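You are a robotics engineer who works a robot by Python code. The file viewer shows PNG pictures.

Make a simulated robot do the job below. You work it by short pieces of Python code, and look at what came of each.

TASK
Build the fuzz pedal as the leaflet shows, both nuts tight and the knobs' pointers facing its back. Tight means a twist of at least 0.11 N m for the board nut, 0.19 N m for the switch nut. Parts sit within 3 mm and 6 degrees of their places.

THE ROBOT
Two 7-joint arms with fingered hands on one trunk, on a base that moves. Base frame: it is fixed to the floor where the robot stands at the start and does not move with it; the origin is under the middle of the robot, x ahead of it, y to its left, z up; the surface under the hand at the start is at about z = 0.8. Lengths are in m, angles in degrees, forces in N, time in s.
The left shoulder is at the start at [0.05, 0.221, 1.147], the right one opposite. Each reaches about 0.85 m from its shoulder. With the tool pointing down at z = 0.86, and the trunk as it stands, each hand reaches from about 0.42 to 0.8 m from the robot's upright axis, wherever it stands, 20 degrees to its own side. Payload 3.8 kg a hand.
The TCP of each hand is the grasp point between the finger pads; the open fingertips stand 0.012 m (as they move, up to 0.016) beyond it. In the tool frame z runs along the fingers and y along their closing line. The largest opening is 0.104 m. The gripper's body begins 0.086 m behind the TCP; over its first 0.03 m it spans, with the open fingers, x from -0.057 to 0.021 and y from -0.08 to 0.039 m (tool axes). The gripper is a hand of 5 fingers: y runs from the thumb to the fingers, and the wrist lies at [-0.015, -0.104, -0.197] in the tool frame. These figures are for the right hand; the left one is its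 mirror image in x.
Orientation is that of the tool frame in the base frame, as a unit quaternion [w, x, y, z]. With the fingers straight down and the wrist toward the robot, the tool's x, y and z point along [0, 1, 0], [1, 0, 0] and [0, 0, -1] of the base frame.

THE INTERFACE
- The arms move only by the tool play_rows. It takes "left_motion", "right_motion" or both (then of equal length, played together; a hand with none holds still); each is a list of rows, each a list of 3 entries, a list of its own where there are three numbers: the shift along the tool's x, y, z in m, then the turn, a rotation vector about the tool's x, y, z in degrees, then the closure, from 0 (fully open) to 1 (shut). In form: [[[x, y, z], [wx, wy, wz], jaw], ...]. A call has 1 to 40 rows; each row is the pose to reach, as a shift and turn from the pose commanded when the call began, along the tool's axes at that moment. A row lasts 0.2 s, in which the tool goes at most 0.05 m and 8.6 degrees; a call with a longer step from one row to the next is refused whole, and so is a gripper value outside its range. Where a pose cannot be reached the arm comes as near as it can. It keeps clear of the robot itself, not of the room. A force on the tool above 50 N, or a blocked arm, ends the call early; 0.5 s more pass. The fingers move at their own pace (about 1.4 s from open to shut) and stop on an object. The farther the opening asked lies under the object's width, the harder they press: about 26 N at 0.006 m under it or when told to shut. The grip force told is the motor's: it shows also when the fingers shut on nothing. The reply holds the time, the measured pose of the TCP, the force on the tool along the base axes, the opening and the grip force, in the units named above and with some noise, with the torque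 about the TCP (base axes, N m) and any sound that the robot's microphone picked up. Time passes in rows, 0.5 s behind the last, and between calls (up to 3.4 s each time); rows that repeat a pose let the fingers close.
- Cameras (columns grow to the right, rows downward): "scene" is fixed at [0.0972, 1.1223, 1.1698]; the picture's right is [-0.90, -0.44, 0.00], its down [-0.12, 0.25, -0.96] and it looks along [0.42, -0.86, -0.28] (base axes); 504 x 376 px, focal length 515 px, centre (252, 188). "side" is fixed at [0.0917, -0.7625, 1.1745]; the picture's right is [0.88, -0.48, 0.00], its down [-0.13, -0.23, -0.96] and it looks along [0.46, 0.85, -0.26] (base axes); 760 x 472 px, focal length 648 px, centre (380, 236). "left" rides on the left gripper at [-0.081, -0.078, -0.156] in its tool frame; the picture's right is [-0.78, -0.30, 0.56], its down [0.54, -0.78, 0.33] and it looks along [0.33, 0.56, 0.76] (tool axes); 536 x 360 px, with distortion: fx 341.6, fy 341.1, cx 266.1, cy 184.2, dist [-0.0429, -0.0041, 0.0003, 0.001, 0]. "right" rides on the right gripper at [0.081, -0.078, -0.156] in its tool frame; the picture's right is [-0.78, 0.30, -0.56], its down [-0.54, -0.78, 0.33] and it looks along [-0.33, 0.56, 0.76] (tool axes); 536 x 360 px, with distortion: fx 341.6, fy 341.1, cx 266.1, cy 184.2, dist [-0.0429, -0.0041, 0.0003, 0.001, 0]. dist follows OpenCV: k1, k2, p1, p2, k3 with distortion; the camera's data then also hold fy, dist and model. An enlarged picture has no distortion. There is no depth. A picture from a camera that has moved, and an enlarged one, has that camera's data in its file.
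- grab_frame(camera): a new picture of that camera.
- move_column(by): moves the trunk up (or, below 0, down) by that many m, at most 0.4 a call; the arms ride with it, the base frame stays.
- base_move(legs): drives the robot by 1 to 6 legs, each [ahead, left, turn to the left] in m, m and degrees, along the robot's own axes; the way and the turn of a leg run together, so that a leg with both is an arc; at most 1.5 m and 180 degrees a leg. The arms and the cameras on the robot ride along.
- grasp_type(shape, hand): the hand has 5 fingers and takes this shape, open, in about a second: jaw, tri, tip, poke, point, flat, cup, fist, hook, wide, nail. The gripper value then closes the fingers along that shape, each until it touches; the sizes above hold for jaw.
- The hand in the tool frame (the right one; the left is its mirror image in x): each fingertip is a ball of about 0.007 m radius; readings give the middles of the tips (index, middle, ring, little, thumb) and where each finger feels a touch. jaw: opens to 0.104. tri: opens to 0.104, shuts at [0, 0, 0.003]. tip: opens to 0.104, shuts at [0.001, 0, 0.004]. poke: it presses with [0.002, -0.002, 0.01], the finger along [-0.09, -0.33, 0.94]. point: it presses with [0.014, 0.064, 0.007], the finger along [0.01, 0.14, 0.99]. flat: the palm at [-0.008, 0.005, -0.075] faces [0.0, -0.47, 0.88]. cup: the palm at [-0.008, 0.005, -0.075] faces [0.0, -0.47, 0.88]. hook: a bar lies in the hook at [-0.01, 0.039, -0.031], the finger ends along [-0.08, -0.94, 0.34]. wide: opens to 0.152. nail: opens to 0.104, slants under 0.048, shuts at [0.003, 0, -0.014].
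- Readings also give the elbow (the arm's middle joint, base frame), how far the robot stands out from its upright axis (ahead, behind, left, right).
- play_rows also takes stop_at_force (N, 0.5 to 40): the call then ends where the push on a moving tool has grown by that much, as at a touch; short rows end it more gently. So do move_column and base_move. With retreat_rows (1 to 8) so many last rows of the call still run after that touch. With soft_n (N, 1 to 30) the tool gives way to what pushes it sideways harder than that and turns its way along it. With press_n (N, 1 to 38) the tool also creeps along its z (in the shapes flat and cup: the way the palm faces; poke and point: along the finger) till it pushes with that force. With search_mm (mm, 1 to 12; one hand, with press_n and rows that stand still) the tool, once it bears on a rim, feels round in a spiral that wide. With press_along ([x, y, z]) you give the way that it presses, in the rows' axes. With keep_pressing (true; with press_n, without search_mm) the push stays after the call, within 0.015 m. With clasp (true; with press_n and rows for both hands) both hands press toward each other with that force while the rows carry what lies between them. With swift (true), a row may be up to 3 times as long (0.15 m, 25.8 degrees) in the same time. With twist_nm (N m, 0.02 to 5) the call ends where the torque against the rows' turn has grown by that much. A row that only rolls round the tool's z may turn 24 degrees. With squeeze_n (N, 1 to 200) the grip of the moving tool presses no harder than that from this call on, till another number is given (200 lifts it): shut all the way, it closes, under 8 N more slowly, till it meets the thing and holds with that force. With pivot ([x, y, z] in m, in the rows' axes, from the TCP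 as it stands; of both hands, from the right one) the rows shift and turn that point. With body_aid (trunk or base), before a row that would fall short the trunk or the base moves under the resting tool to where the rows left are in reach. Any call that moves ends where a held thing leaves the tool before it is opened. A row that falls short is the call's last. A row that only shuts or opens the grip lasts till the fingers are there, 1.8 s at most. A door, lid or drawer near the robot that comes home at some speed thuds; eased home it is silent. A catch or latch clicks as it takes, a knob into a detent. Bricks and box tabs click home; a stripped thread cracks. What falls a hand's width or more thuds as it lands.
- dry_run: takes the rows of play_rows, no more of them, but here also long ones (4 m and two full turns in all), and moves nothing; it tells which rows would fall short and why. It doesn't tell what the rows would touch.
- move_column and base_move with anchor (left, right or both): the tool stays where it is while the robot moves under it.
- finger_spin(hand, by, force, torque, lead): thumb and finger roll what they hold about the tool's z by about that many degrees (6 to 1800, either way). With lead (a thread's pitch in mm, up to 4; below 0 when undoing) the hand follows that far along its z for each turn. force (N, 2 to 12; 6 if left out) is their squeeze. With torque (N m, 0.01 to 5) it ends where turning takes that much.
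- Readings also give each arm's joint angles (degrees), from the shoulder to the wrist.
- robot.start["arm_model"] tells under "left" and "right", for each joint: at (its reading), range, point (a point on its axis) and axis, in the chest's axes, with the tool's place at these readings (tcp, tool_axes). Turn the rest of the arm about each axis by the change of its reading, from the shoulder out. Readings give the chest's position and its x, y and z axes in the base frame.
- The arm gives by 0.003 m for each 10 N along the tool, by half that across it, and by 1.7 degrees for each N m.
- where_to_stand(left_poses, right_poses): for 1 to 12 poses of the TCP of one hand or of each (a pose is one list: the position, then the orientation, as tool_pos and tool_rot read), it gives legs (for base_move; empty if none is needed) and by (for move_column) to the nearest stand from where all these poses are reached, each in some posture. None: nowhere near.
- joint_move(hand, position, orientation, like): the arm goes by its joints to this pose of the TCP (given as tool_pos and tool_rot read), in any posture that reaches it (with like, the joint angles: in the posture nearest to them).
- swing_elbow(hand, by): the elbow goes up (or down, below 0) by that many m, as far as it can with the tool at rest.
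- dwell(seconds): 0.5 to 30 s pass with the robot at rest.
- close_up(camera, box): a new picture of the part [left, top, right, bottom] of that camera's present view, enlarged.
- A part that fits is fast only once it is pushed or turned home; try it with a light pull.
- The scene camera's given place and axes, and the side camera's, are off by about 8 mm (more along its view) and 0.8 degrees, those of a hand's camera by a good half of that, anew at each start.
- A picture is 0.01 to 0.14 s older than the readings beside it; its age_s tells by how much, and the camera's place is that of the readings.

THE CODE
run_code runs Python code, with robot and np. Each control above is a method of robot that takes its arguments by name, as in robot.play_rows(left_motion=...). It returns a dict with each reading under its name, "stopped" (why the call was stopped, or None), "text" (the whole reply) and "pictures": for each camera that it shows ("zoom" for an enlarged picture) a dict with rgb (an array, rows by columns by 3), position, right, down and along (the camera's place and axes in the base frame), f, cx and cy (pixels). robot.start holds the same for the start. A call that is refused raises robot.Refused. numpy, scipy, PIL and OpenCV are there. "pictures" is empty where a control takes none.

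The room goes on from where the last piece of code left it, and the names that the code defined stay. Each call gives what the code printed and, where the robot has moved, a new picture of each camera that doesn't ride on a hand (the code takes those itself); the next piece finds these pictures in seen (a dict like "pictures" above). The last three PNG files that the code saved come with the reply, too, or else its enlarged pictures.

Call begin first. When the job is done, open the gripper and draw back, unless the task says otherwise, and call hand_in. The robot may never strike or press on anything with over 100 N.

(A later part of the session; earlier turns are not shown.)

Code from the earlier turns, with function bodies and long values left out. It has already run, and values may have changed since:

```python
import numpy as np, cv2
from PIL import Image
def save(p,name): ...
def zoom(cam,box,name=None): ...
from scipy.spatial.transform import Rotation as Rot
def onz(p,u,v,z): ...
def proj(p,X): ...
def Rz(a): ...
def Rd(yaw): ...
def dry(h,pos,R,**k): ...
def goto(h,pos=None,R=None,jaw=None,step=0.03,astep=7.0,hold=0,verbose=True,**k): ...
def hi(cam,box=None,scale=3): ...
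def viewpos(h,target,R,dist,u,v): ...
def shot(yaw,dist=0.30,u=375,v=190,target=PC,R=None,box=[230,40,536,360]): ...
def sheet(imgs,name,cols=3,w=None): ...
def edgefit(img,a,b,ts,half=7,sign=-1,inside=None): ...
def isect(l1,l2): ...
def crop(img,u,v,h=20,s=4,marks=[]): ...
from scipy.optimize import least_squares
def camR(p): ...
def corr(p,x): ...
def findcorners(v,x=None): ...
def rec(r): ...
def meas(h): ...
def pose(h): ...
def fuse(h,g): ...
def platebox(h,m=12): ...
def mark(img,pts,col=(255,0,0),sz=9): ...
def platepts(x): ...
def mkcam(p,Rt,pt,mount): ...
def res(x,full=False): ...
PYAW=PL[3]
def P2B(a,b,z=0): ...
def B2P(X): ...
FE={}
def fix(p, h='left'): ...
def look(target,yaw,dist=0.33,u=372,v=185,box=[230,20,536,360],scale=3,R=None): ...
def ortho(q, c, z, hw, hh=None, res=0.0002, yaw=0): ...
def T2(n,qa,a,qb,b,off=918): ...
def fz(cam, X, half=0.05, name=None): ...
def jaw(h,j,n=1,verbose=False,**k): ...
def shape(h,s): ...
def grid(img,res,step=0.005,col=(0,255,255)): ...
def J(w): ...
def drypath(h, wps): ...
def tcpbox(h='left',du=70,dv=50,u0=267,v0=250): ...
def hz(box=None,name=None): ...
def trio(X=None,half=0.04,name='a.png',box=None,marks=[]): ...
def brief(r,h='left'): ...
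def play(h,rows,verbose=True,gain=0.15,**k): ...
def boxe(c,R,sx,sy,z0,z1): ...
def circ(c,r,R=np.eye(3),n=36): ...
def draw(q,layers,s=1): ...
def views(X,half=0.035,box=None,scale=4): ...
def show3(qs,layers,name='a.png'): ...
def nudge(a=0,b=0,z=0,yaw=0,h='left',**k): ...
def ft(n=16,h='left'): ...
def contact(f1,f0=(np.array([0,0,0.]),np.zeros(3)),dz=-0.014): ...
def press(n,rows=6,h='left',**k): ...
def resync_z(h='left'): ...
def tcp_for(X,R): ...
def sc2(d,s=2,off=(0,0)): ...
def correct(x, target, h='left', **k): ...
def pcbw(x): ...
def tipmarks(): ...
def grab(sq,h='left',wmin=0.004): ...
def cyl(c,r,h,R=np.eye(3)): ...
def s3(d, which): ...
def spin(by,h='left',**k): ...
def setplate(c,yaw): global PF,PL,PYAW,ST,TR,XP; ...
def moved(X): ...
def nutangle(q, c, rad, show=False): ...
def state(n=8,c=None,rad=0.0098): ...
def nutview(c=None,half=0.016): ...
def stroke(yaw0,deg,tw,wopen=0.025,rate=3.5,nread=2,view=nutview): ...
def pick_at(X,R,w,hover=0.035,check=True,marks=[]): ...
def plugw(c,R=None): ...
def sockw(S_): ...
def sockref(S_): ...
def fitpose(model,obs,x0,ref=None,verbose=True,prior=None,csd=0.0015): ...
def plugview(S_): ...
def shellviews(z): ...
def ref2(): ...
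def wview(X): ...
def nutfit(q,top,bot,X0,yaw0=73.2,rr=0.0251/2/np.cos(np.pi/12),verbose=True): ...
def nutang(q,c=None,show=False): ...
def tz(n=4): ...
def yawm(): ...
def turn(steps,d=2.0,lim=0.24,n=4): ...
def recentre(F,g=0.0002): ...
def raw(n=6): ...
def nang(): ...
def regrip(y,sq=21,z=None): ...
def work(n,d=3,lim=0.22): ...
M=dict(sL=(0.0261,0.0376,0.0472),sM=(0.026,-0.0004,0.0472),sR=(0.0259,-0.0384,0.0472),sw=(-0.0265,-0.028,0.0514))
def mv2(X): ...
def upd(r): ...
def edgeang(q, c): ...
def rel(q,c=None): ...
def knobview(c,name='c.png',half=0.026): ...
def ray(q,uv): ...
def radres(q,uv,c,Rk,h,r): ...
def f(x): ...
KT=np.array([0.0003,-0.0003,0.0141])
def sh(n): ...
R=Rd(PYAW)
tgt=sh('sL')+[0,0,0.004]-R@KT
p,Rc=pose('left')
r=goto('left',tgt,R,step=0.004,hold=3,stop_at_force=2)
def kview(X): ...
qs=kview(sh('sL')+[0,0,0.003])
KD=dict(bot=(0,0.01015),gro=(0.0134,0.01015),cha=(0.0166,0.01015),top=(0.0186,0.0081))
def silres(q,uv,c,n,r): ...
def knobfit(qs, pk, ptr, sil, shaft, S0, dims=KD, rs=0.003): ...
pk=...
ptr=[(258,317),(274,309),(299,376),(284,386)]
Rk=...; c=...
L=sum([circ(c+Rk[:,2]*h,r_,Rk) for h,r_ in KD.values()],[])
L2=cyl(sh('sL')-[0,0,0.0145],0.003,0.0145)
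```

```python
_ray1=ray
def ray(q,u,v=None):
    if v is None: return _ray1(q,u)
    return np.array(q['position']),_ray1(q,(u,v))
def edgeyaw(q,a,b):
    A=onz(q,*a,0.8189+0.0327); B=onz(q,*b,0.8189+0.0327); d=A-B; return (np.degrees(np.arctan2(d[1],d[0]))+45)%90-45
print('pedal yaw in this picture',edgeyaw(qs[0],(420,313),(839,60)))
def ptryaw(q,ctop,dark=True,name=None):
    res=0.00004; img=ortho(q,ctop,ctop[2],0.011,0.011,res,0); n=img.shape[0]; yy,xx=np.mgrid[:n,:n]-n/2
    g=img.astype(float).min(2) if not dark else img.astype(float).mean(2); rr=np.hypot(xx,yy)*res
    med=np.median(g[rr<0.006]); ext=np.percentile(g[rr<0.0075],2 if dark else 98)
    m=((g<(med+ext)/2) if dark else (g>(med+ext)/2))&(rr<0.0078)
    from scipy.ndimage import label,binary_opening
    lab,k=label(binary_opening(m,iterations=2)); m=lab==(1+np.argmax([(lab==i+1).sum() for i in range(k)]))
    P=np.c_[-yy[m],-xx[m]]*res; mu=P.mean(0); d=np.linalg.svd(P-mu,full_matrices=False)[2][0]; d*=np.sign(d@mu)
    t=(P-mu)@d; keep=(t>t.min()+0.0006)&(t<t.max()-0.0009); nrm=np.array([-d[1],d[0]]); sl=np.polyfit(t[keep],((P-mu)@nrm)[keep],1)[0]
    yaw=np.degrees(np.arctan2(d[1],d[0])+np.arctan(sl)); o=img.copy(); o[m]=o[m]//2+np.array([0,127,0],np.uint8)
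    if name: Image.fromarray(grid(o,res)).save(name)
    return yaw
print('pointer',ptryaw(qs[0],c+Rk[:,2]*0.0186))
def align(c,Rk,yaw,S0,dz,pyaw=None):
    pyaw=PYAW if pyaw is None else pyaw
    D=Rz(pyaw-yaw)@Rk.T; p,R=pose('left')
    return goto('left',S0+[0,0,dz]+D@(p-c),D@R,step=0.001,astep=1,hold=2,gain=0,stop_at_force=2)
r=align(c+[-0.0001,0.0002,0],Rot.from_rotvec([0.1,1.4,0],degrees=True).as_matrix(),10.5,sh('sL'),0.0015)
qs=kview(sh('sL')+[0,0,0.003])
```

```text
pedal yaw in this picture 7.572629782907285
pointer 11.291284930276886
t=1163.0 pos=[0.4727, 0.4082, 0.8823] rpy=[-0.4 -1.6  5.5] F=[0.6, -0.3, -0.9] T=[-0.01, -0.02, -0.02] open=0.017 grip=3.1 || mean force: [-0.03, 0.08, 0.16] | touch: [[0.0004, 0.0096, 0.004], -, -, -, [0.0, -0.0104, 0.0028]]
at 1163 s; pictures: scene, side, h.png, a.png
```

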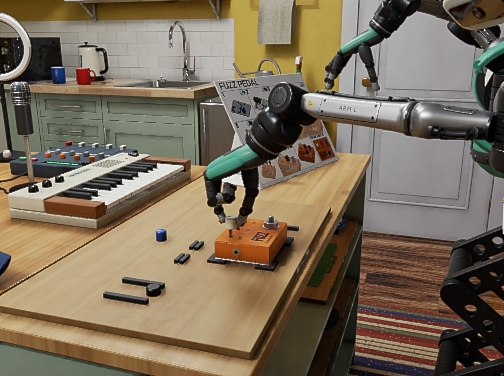

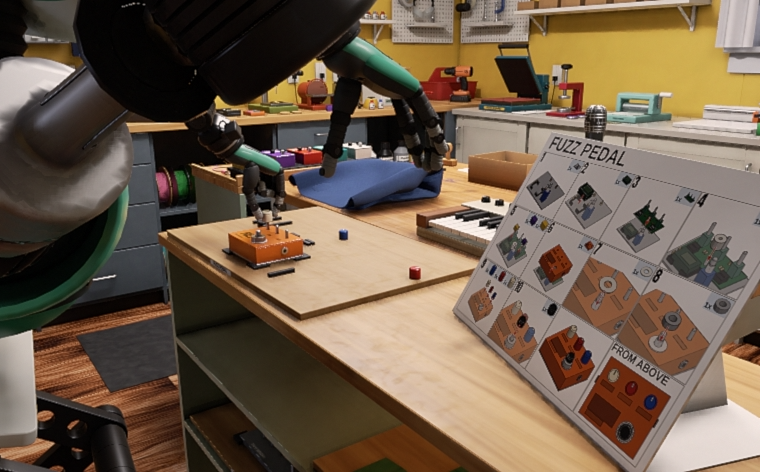

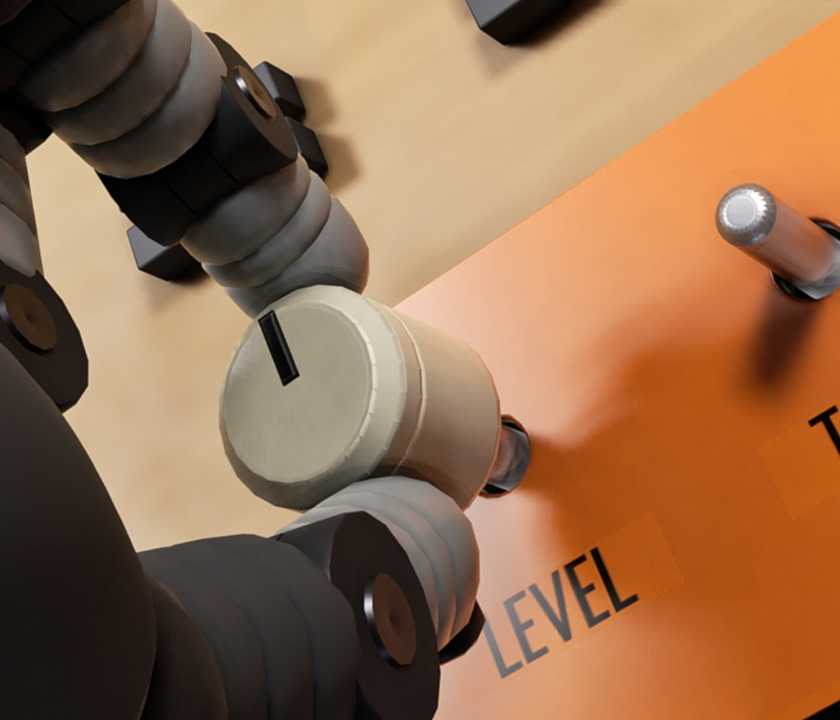

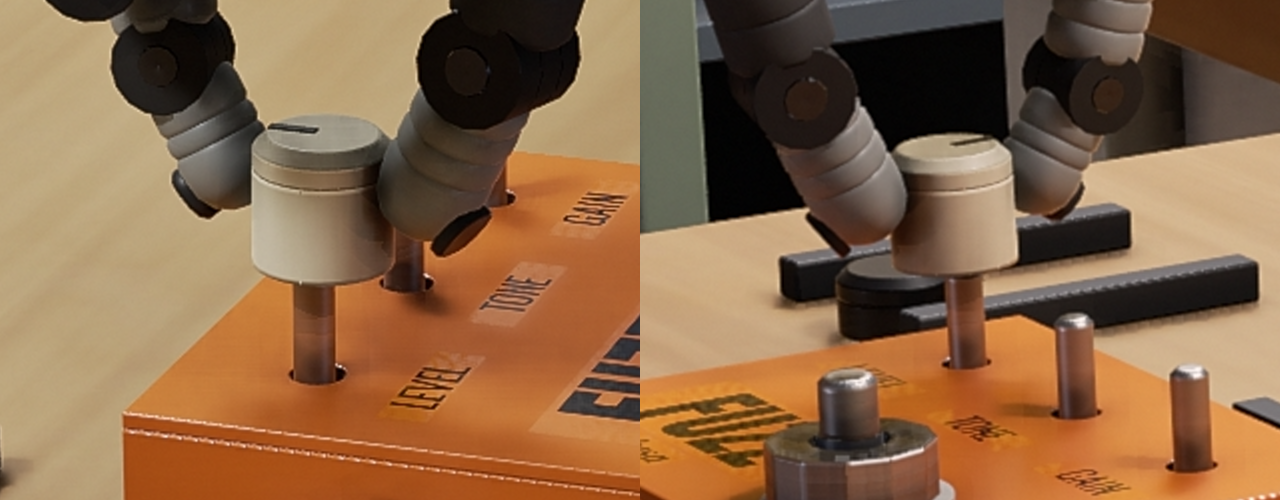

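```python
def lat(ds,dd,X):
    # px offsets (part minus post) in the 2x scene and side views -> base xy offset
    A=[];y=[]
    for q,d in((qs[1],ds),(qs[2],dd)):
        A.append([(proj(q,X+e*0.001)-proj(q,X))[0]*2 for e in np.eye(3)[:2]]); y.append(d)
    return np.linalg.solve(np.array(A),y)*0.001
d=lat(8.8,-8.3,sh('sL')); print(d)
p,R=pose('left'); r=goto('left',p-np.r_[d,0],Rz(-1)@R,step=0.0005,hold=2,gain=0,stop_at_force=2)
qs=kview(sh('sL')+[0,0,0.003])
```

```text
[-0.0014 -0.    ]
t=1164.2 pos=[0.4737, 0.4097, 0.8833] rpy=[-0.3 -1.5  4.5] F=[1.1, 0.2, 0.5] T=[-0.04, -0.01, 0.0] open=0.017 grip=3.0 || mean force: [0.41, -0.12, -0.37] | touch: [[0.0006, 0.0104, 0.0037], -, -, -, [-0.0004, -0.0104, 0.0027]]
at 1164 s; pictures: scene, side, h.png, a.png
```

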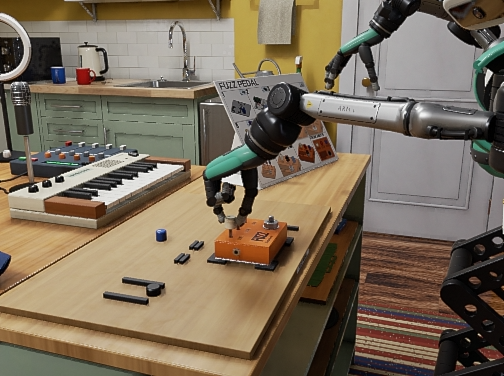

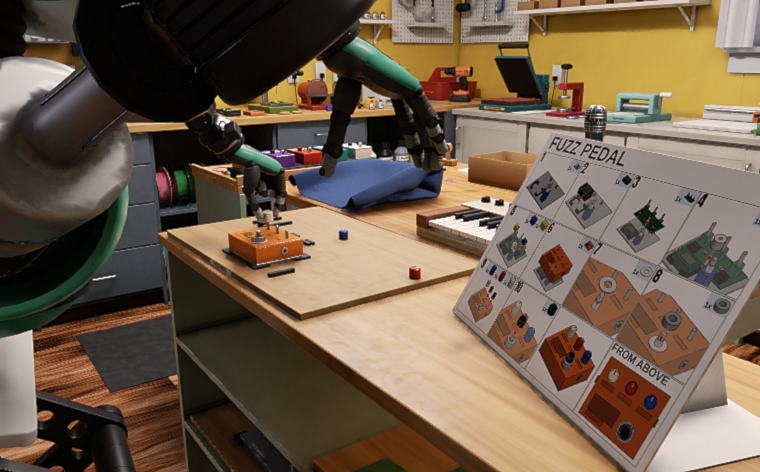

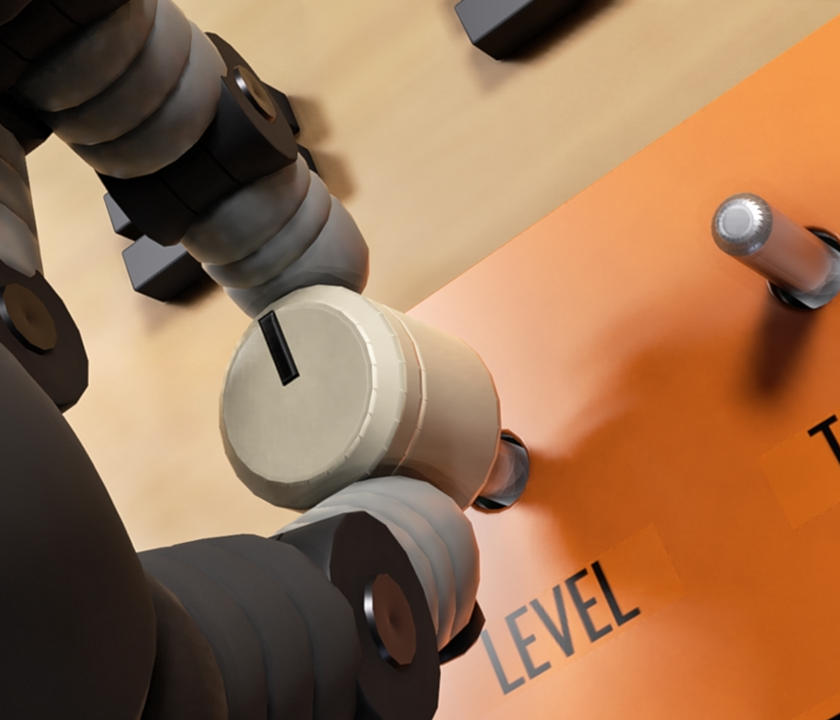

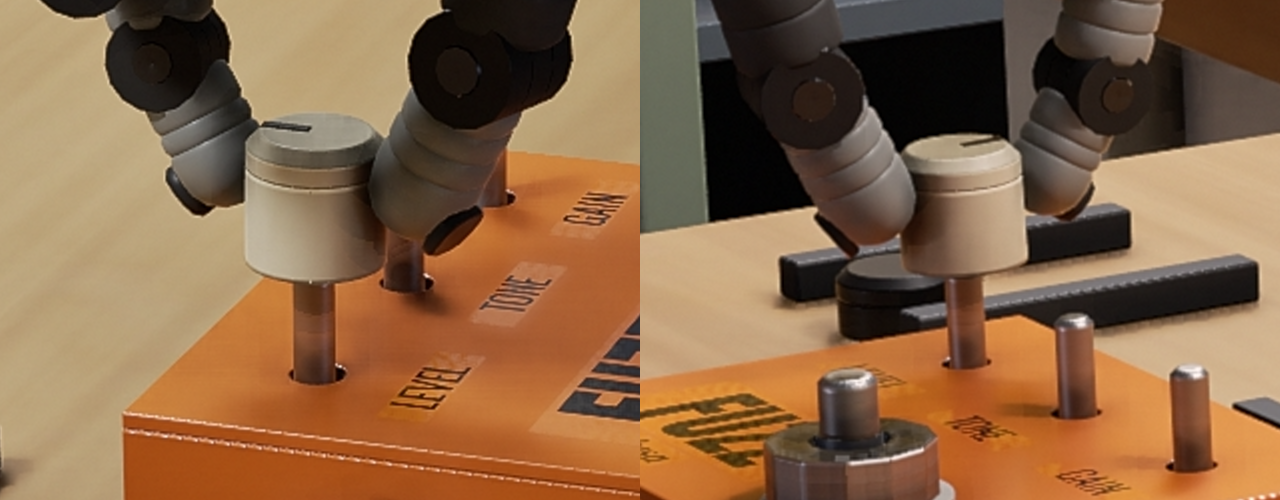

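```python
print('pointer',ptryaw(qs[0],sh('sL')+[0,0,0.0201]),'pedal',edgeyaw(qs[0],(410,311),(839,23)))
z0=pose('left')[0][2]
r=nudge(z=-0.016,step=0.0006,stop_at_force=1.8,hold=1); print(z0-pose('left')[0][2])
qs=kview(sh('sL')+[0,0,0.003])
```

```text
pointer 8.581617288618823 pedal 6.956110520068819
t=1170.0 pos=[0.4754, 0.4065, 0.8664] rpy=[-0.3 -1.5  4.5] F=[0.3, 1.1, 1.0] T=[-0.03, 0.03, 0.01] open=0.0166 grip=3.3 || touch: [[0.0014, 0.0097, 0.0029], -, -, -, [-0.0005, -0.0103, 0.0035]]
0.015999999999999903
at 1170 s; pictures: scene, side, h.png, a.png
```

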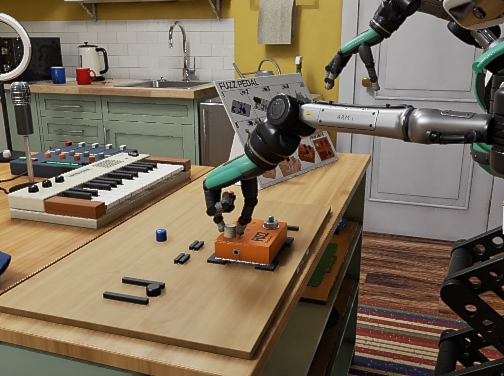

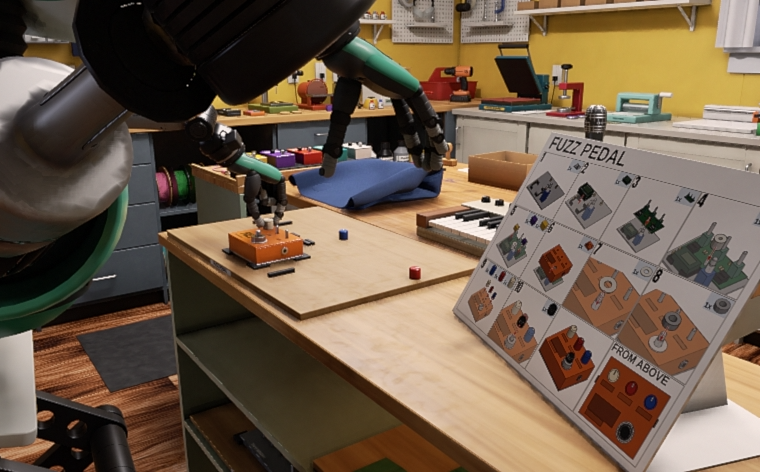

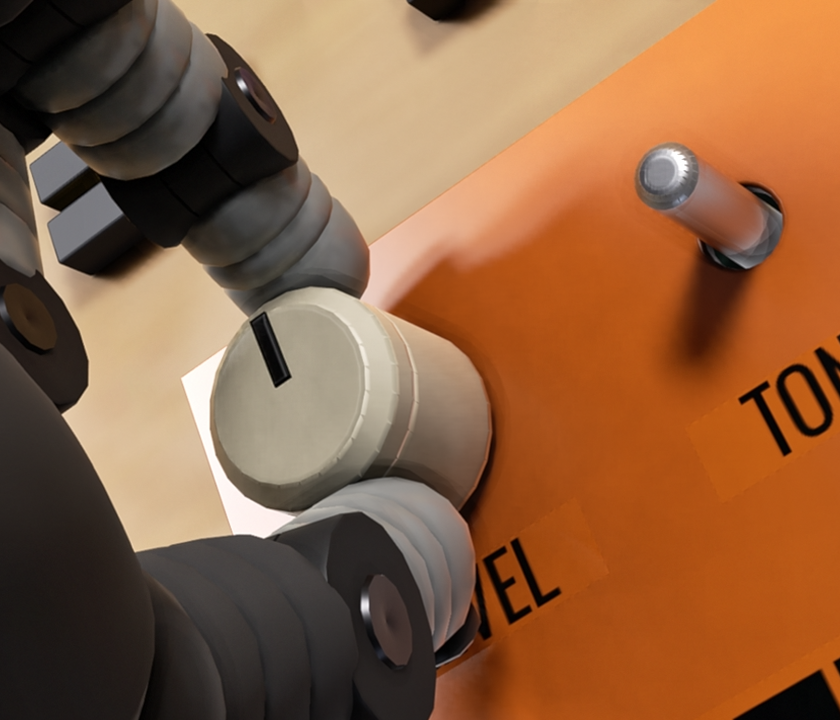

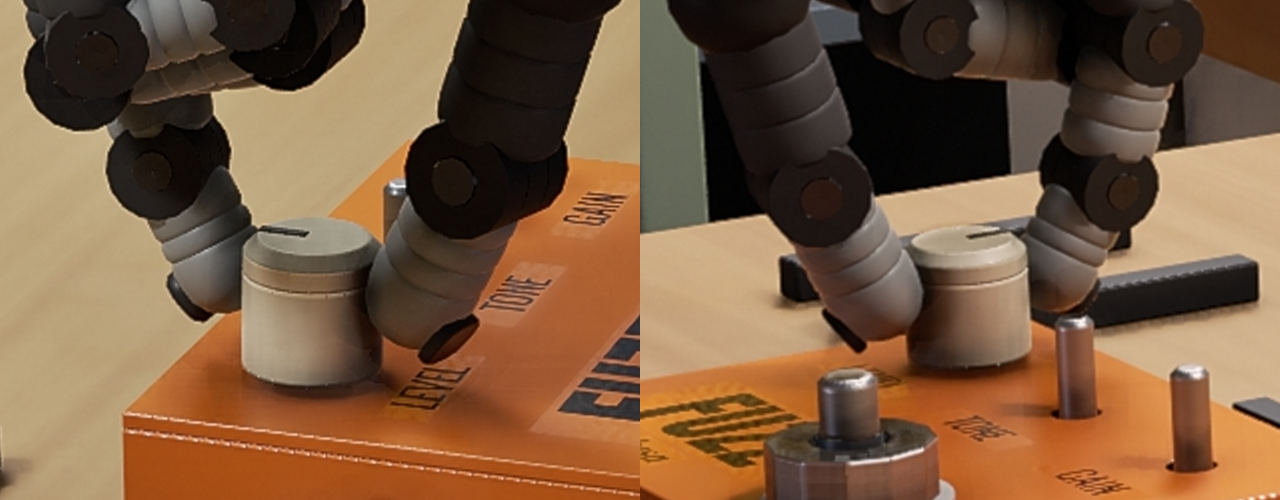

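```python
q=qs[0]
print('pointer',ptryaw(q,sh('sL')+[0,0,0.006],name='c.png'),'pedal',edgeyaw(q,(372,243),(715,1)),edgeyaw(q,(181,379),(715,1)))
r=jaw('left',J(0.008),3,verbose=True,squeeze_n=12)
r=nudge(z=-0.004,step=0.0003,stop_at_force=7,hold=1)
qs=kview(sh('sL')+[0,0,0.003])
```

```text
pointer 8.830562482644732 pedal 7.7890891957854365 7.893354138402742
t=1170.8 pos=[0.4754, 0.4066, 0.8664] rpy=[-0.3 -1.5  4.5] F=[-0.9, 0.8, 0.8] T=[0.01, 0.03, 0.02] open=0.0149 grip=5.2 || mean force: [-0.57, 0.75, 1.1] | touch: [[0.0004, 0.0088, 0.0028], -, -, -, [0.0003, -0.0106, 0.0033]]
  SOUND 1174.0 ['heard: snap']
t=1174.0 pos=[0.4755, 0.4082, 0.865] rpy=[-0.2 -1.8  4.6] F=[-2.9, 1.5, 6.8] T=[-0.04, 0.05, 0.01] open=0.0157 grip=11.7 || touch: [[-0.0001, 0.0091, 0.0029], -, -, -, [-0.0002, -0.0105, 0.0026]] | heard: snap
at 1174 s; pictures: scene, side, c.png, h.png, a.png
```

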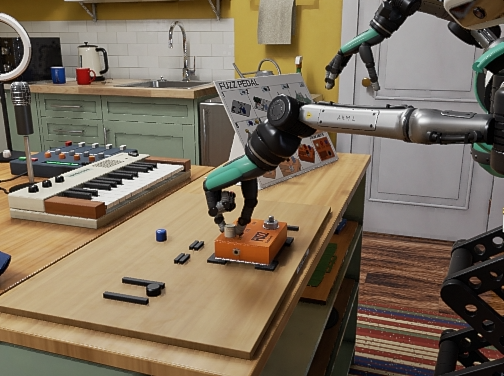

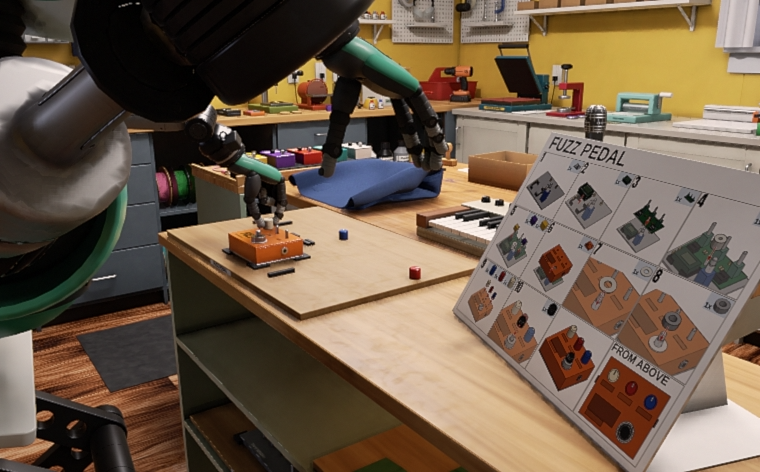

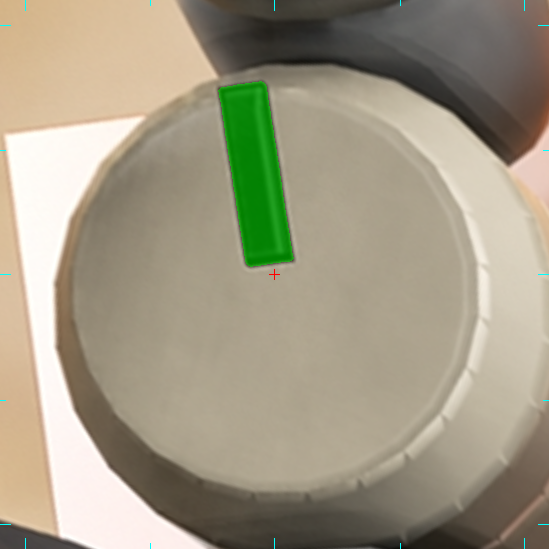

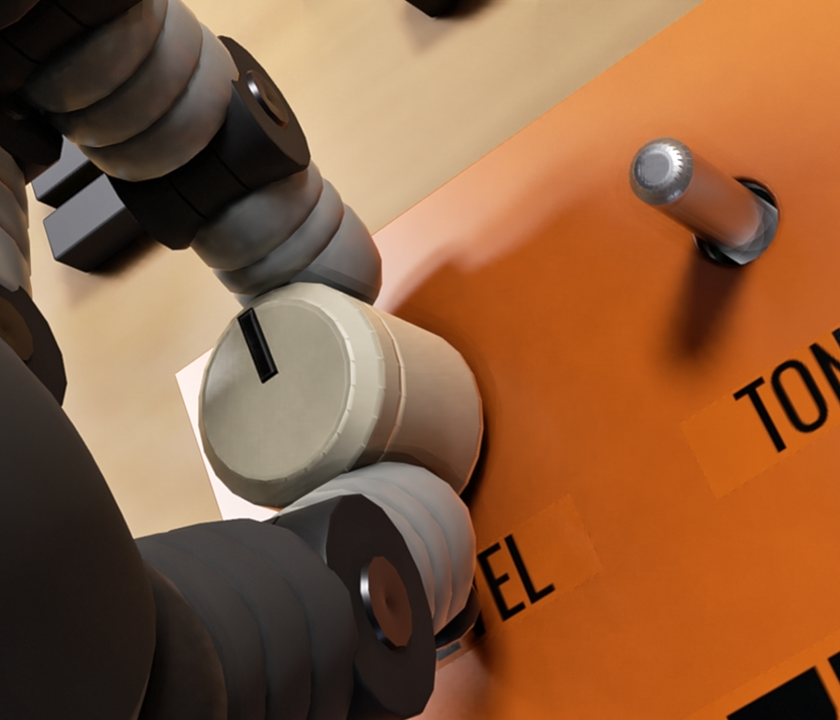

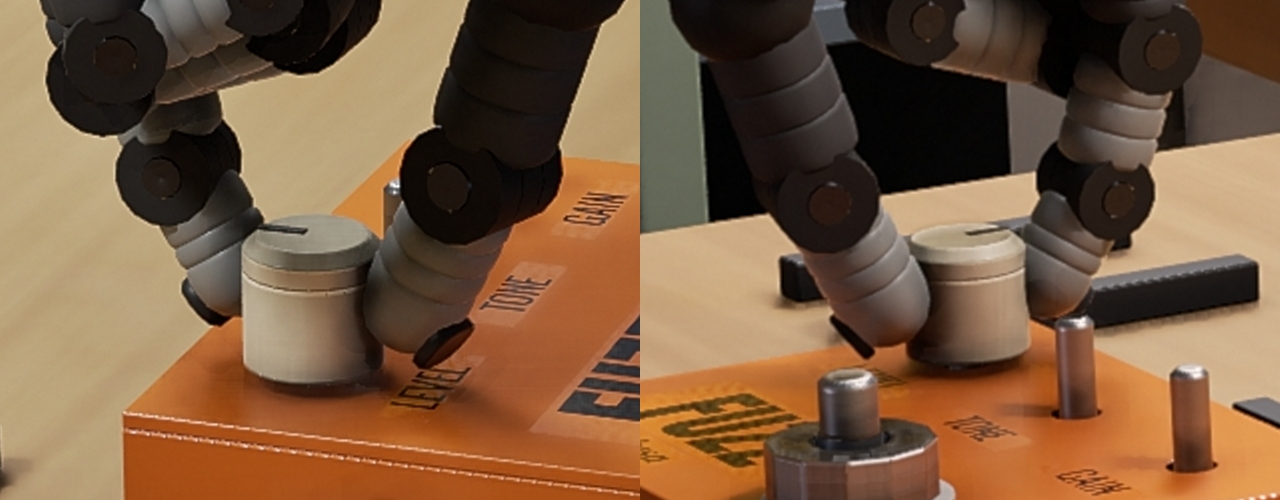

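```python
def pulltest():
    resync_z(); nudge(z=0.0008,step=0.0004,hold=2,verbose=False)
    for i in range(6):
        r=nudge(z=0.0005,step=0.0005,hold=3,verbose=False); F=r['left_mean force']; print('  pull',r['left_tool_pos'][2],F,r['left_gripper_force'])
        if F[2]<-1.3: break
    nudge(z=-0.0006,step=0.0006,verbose=False)
pulltest()
r=jaw('left',J(0.032),3,verbose=True,squeeze_n=6)
qs=kview(sh('sL')+[0,0,0.003]); print('pointer',ptryaw(qs[0],sh('sL')+[0,0,0.006]))
```

```text
pull 0.8652 [-0.4, 0.72, 4.41] 11.6
  pull 0.8653 [-1.72, 1.06, 3.34] 12.0
  pull 0.8653 [-1.49, 0.91, 3.39] 12.0
  pull 0.8666 [-1.33, 0.27, 1.52] 5.9
  pull 0.8664 [-0.28, 0.79, 0.91] 5.2
  pull 0.8667 [-0.15, -0.06, -0.57] 5.6
t=1183.5 pos=[0.4749, 0.408, 0.8656] rpy=[-0.2 -1.6  4.5] F=[1.1, 0.4, -1.3] T=[-0.01, 0.0, -0.04] open=0.0328 grip=0.0 || mean force: [0.24, 0.23, 0.04]
pointer 8.770299790953512
at 1184 s; pictures: scene, side, h.png, a.png
```

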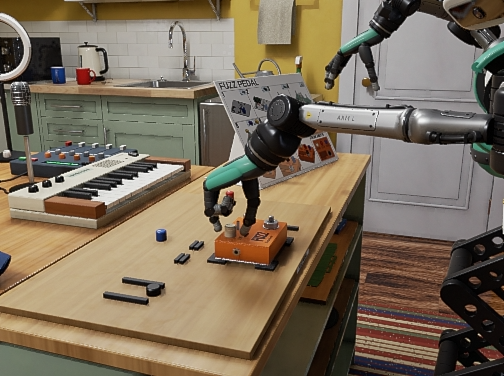

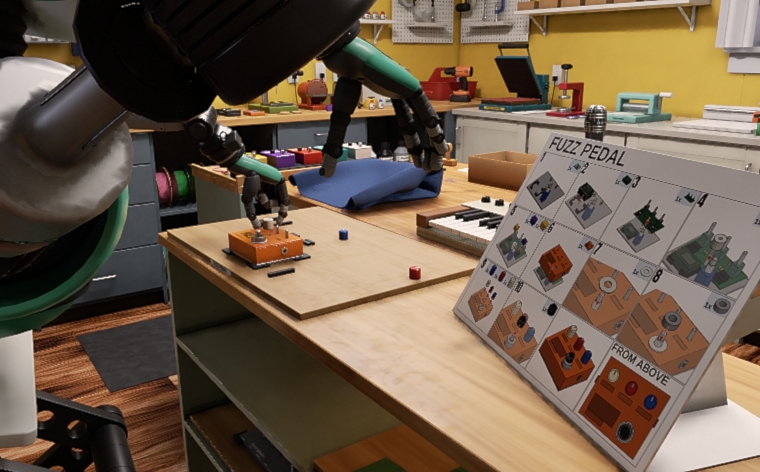

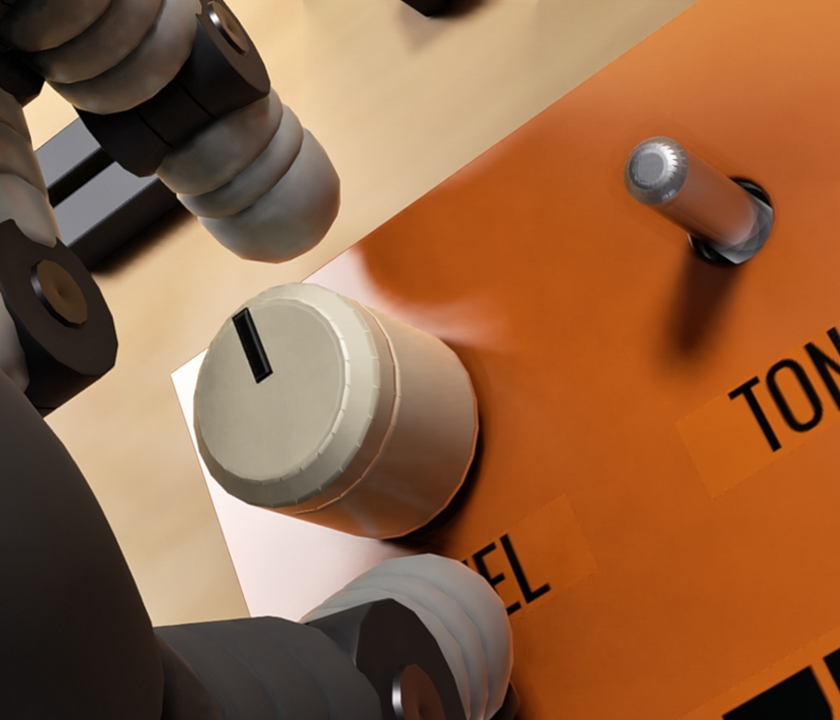

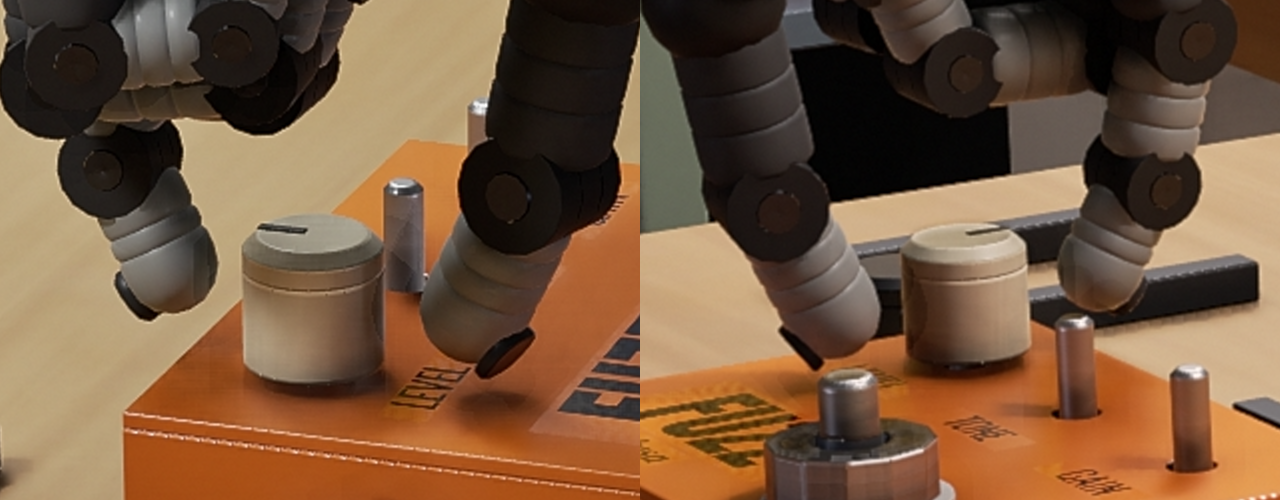

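```python
def pull2():
    r=jaw('left',J(0.010),3,squeeze_n=8)
    for i in range(5):
        r=nudge(z=0.0008,step=0.0008,hold=3,verbose=False); F=r['left_mean force']; print('  pull',r['left_tool_pos'][2],F,r['left_gripper_force'])
        if F[2]<-1.3: break
    r=jaw('left',J(0.032),3,squeeze_n=6)
pull2()
a=fz('scene',sh('sL')+[0,0,0.003],0.03); Image.fromarray(draw(a,[],2)[126:626,184:824]).save('a.png')
r=nudge(z=0.045,step=0.005,verbose=False)
RK=np.r_[moved(FE['red'])[:2],0.8324]; print(RK)
R=Rd(-35); t=tcp_for(RK+[0,0,0.07],R); p,Rc=pose('left')
print(drypath('left',[(np.r_[t[:2],0.92],R),(t,R),(tcp_for(RK-[0,0,0.008],R),R)]))
```

```text
pull 0.8662 [0.26, -1.3, 0.52] 7.9
  pull 0.8667 [-0.12, -2.01, -2.02] 7.6
[0.6326 0.1208 0.8324]
every row is in reach
at 1192 s; pictures: scene, side, a.png
```

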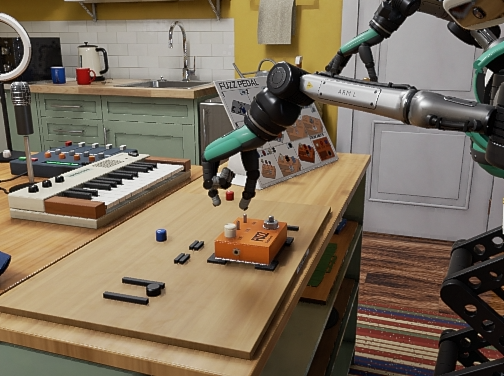

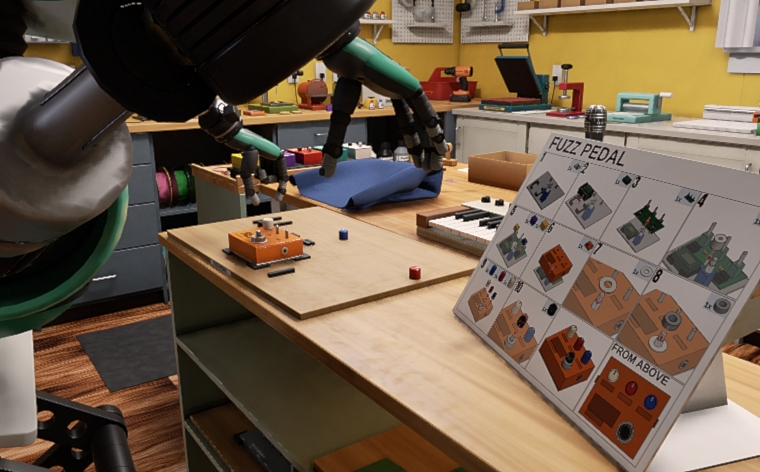

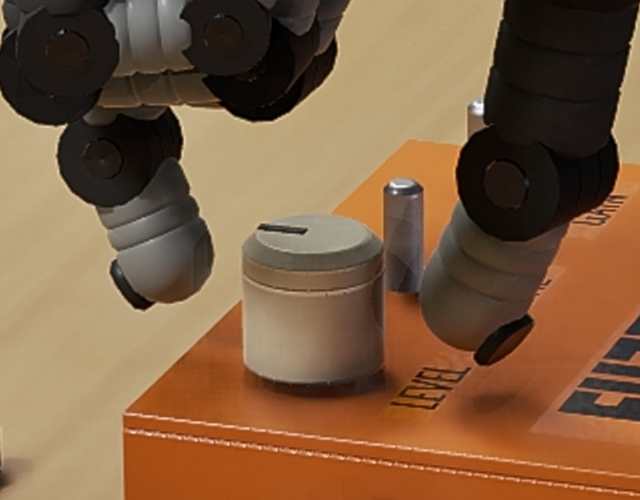

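```python
r=goto('left',np.r_[t[:2],0.92],R,jaw=J(0.036),step=0.02,astep=4,verbose=False)
r=goto('left',t,R,step=0.008,hold=3)
def above(Kp,dark,name='c.png'):
    uv=proj(fix(hi('left',[0,0,536,360],1)),Kp)
    q=fix(zoom('left',[uv[0]-45,uv[1]-30,uv[0]+45,uv[1]+30]))
    Image.fromarray(grid(ortho(q,Kp,Kp[2],0.02,0.02,0.00007,0),0.00007)).save(name); return q
q=above(RK,False)
```

```text
t=1196.6 pos=[0.6328, 0.1222, 0.9057] rpy=[  0.4  -0.1 -34.7] F=[1.3, 0.1, -0.9] T=[0.01, -0.02, -0.02] open=0.0361 grip=0.0 || mean force: [0.1, -0.16, 0.16]
at 1197 s; pictures: scene, side, c.png
```

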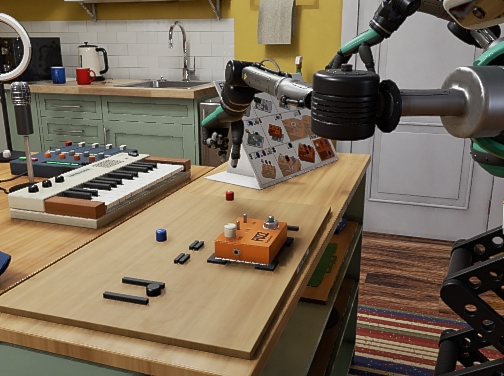

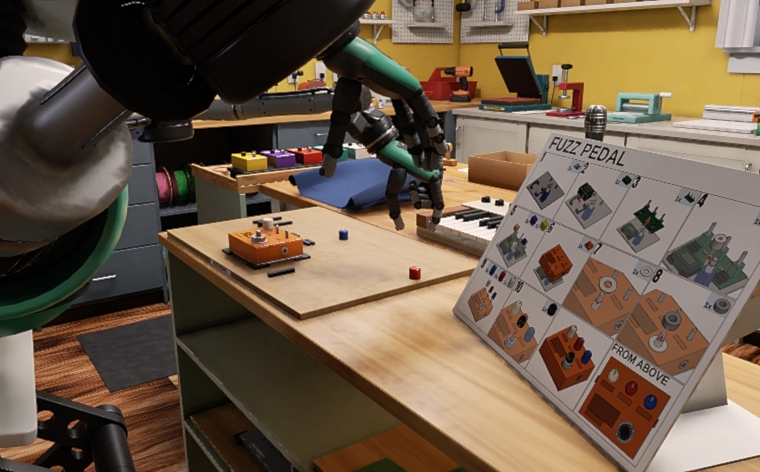

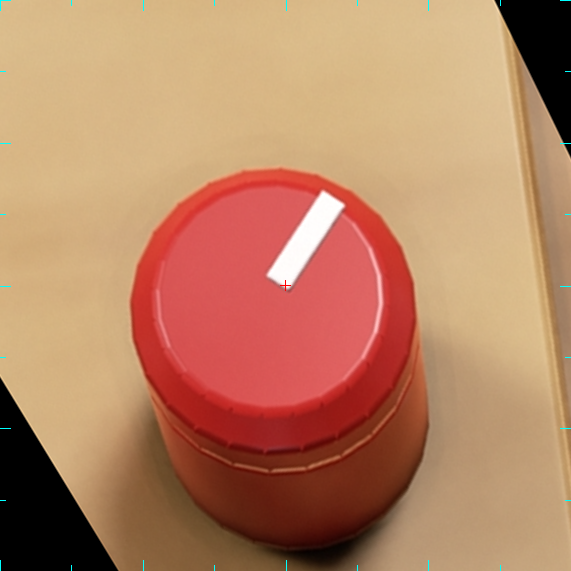

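```python
K=RK+[-0.0009,0.00115,0]; y=ptryaw(q,K,False); print(y)
def down_to_knob(K,y):
    R=Rd(y); X=np.r_[K[:2],0.8138+0.0095]
    goto('left',tcp_for(X+[0,0,0.03],R),R,jaw=J(0.032),step=0.012,hold=1,verbose=False)
    r=goto('left',tcp_for(X,R),step=0.003,stop_at_force=2,hold=2)
    qs=kview(X); p,R=pose('left')
    # reference: where the cream knob stood in the hand picture before it was gripped
    c=p+R@np.array([0.0006,-0.0005,0.0141]); L=sum([circ(c+[0,0,h],r_) for h,r_ in KD.values()],[])
    Image.fromarray(draw(qs[0],[(L,(0,255,0))],1)).save('h.png'); return qs
qs=down_to_knob(K,y)
```

```text
-33.5041732809688
t=1201.0 pos=[0.633, 0.1212, 0.827] rpy=[  0.    0.  -33.8] F=[-0.5, 0.2, 0.7] T=[0.0, -0.03, 0.02] open=0.0317 grip=0.1 || mean force: [0.15, -0.02, -0.16]
at 1201 s; pictures: scene, side, a.png, h.png
```

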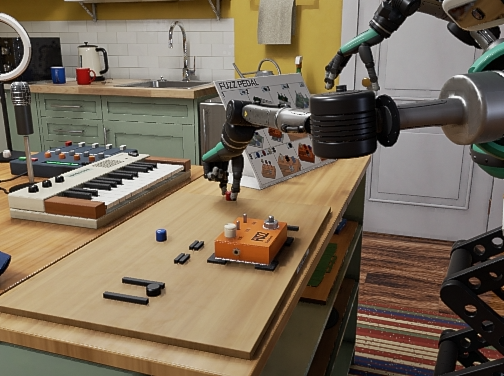

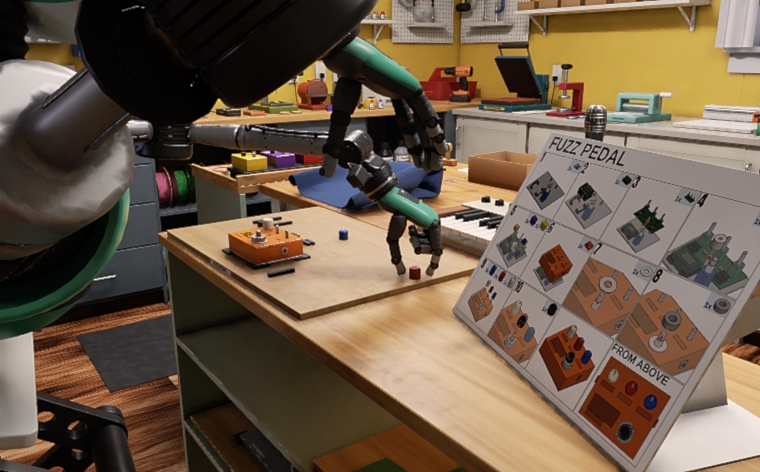

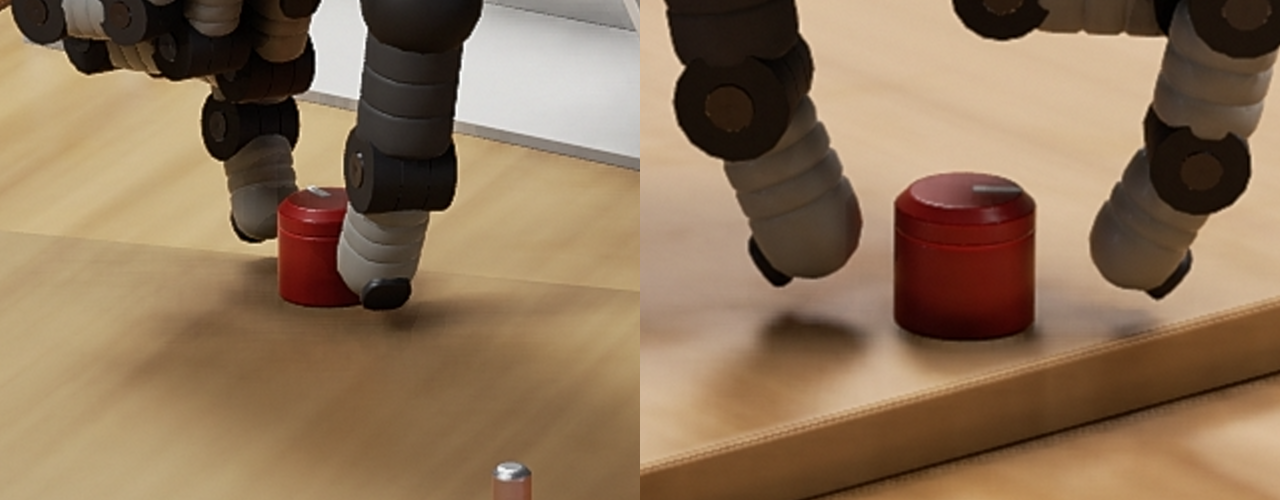

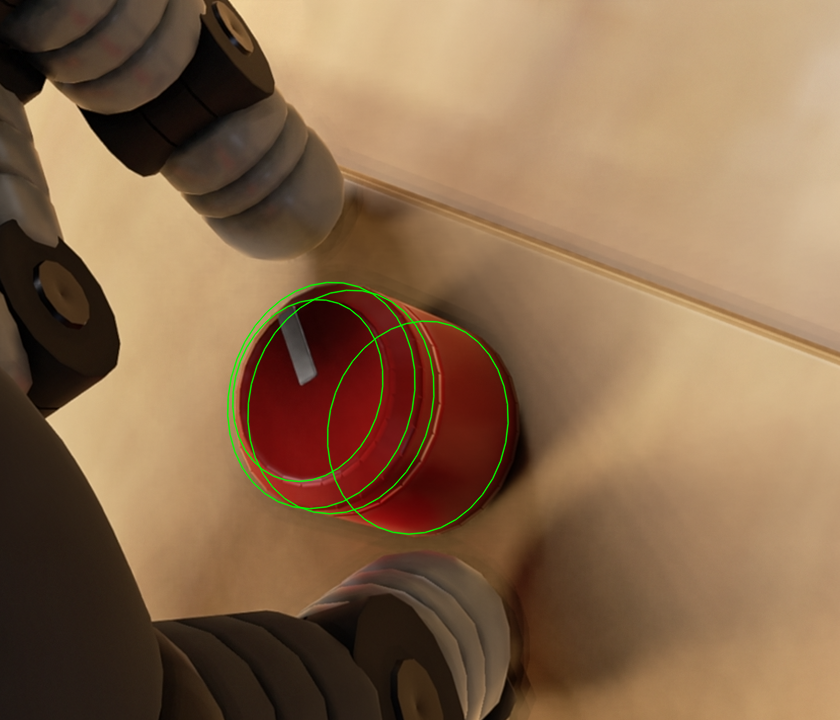

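```python
def take_knob():
    r=jaw('left',J(0.010),5,verbose=True,squeeze_n=5)
    assert r['left_opening']>0.015 and not r['stopped']
    r=nudge(z=0.012,step=0.003,hold=1); assert r['left_opening']>0.014 and not r['stopped']
    r=jaw('left',J(0.010),2,verbose=True,squeeze_n=7)
def carry_knob(n):
    R=Rd(PYAW); tgt=sh(n)+[0,0,0.004]-R@KT; p,Rc=pose('left')
    t=drypath('left',[(np.r_[p[:2],0.915],Rc),(np.r_[tgt[:2],0.915],R),(tgt,R)]); assert t.startswith('every'),t
    r=goto('left',np.r_[p[:2],0.915],step=0.012,verbose=False); assert not r['stopped']
    r=goto('left',np.r_[tgt[:2],0.915],R,step=0.012,astep=3.5,hold=2); assert not r['stopped']
    r=goto('left',tgt,R,step=0.004,hold=3,stop_at_force=2)
    return kview(sh(n)+[0,0,0.003])
take_knob(); qs=carry_knob('sM')
```

```text
t=1202.9 pos=[0.633, 0.1212, 0.8269] rpy=[  0.    0.  -33.8] F=[0.1, -0.2, 0.0] T=[0.02, 0.01, -0.01] open=0.0161 grip=3.5 || mean force: [-0.01, -0.16, -0.16] | touch: [[-0.0014, 0.0078, 0.0043], -, -, -, [-0.0021, -0.0117, 0.0017]]
t=1204.1 pos=[0.632, 0.1209, 0.8407] rpy=[  0.    0.  -33.8] F=[1.0, -0.1, 0.1] T=[-0.03, -0.01, 0.01] open=0.0167 grip=4.9 || touch: [[-0.0035, 0.0092, 0.0023], -, -, -, [-0.0022, -0.0109, 0.0019]]
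t=1204.8 pos=[0.6319, 0.1211, 0.8405] rpy=[  0.    0.  -33.8] F=[0.7, 0.3, 0.4] T=[0.02, 0.0, 0.01] open=0.0144 grip=7.0 || mean force: [0.05, -0.08, -0.19] | touch: [[-0.0021, 0.0076, 0.0021], -, -, -, [-0.0023, -0.0111, 0.0021]]
t=1212.3 pos=[0.4797, 0.3708, 0.9144] rpy=[-0.2 -0.1  7.7] F=[-0.2, -1.0, 0.3] T=[0.0, -0.01, 0.0] open=0.014 grip=7.2 || mean force: [-0.28, 0.27, 0.01] | touch: [[-0.0024, 0.0091, 0.0026], -, -, -, [-0.001, -0.011, 0.0022]]
t=1215.3 pos=[0.4807, 0.3706, 0.8836] rpy=[-0.2 -0.1  7.7] F=[-0.8, -0.4, 0.0] T=[0.01, 0.0, -0.03] open=0.0148 grip=7.0 || mean force: [-0.17, 0.1, -0.09] | touch: [[-0.0028, 0.0093, 0.0027], -, -, -, [-0.0023, -0.0111, 0.0014]]
at 1215 s; pictures: scene, side, h.png, a.png
```

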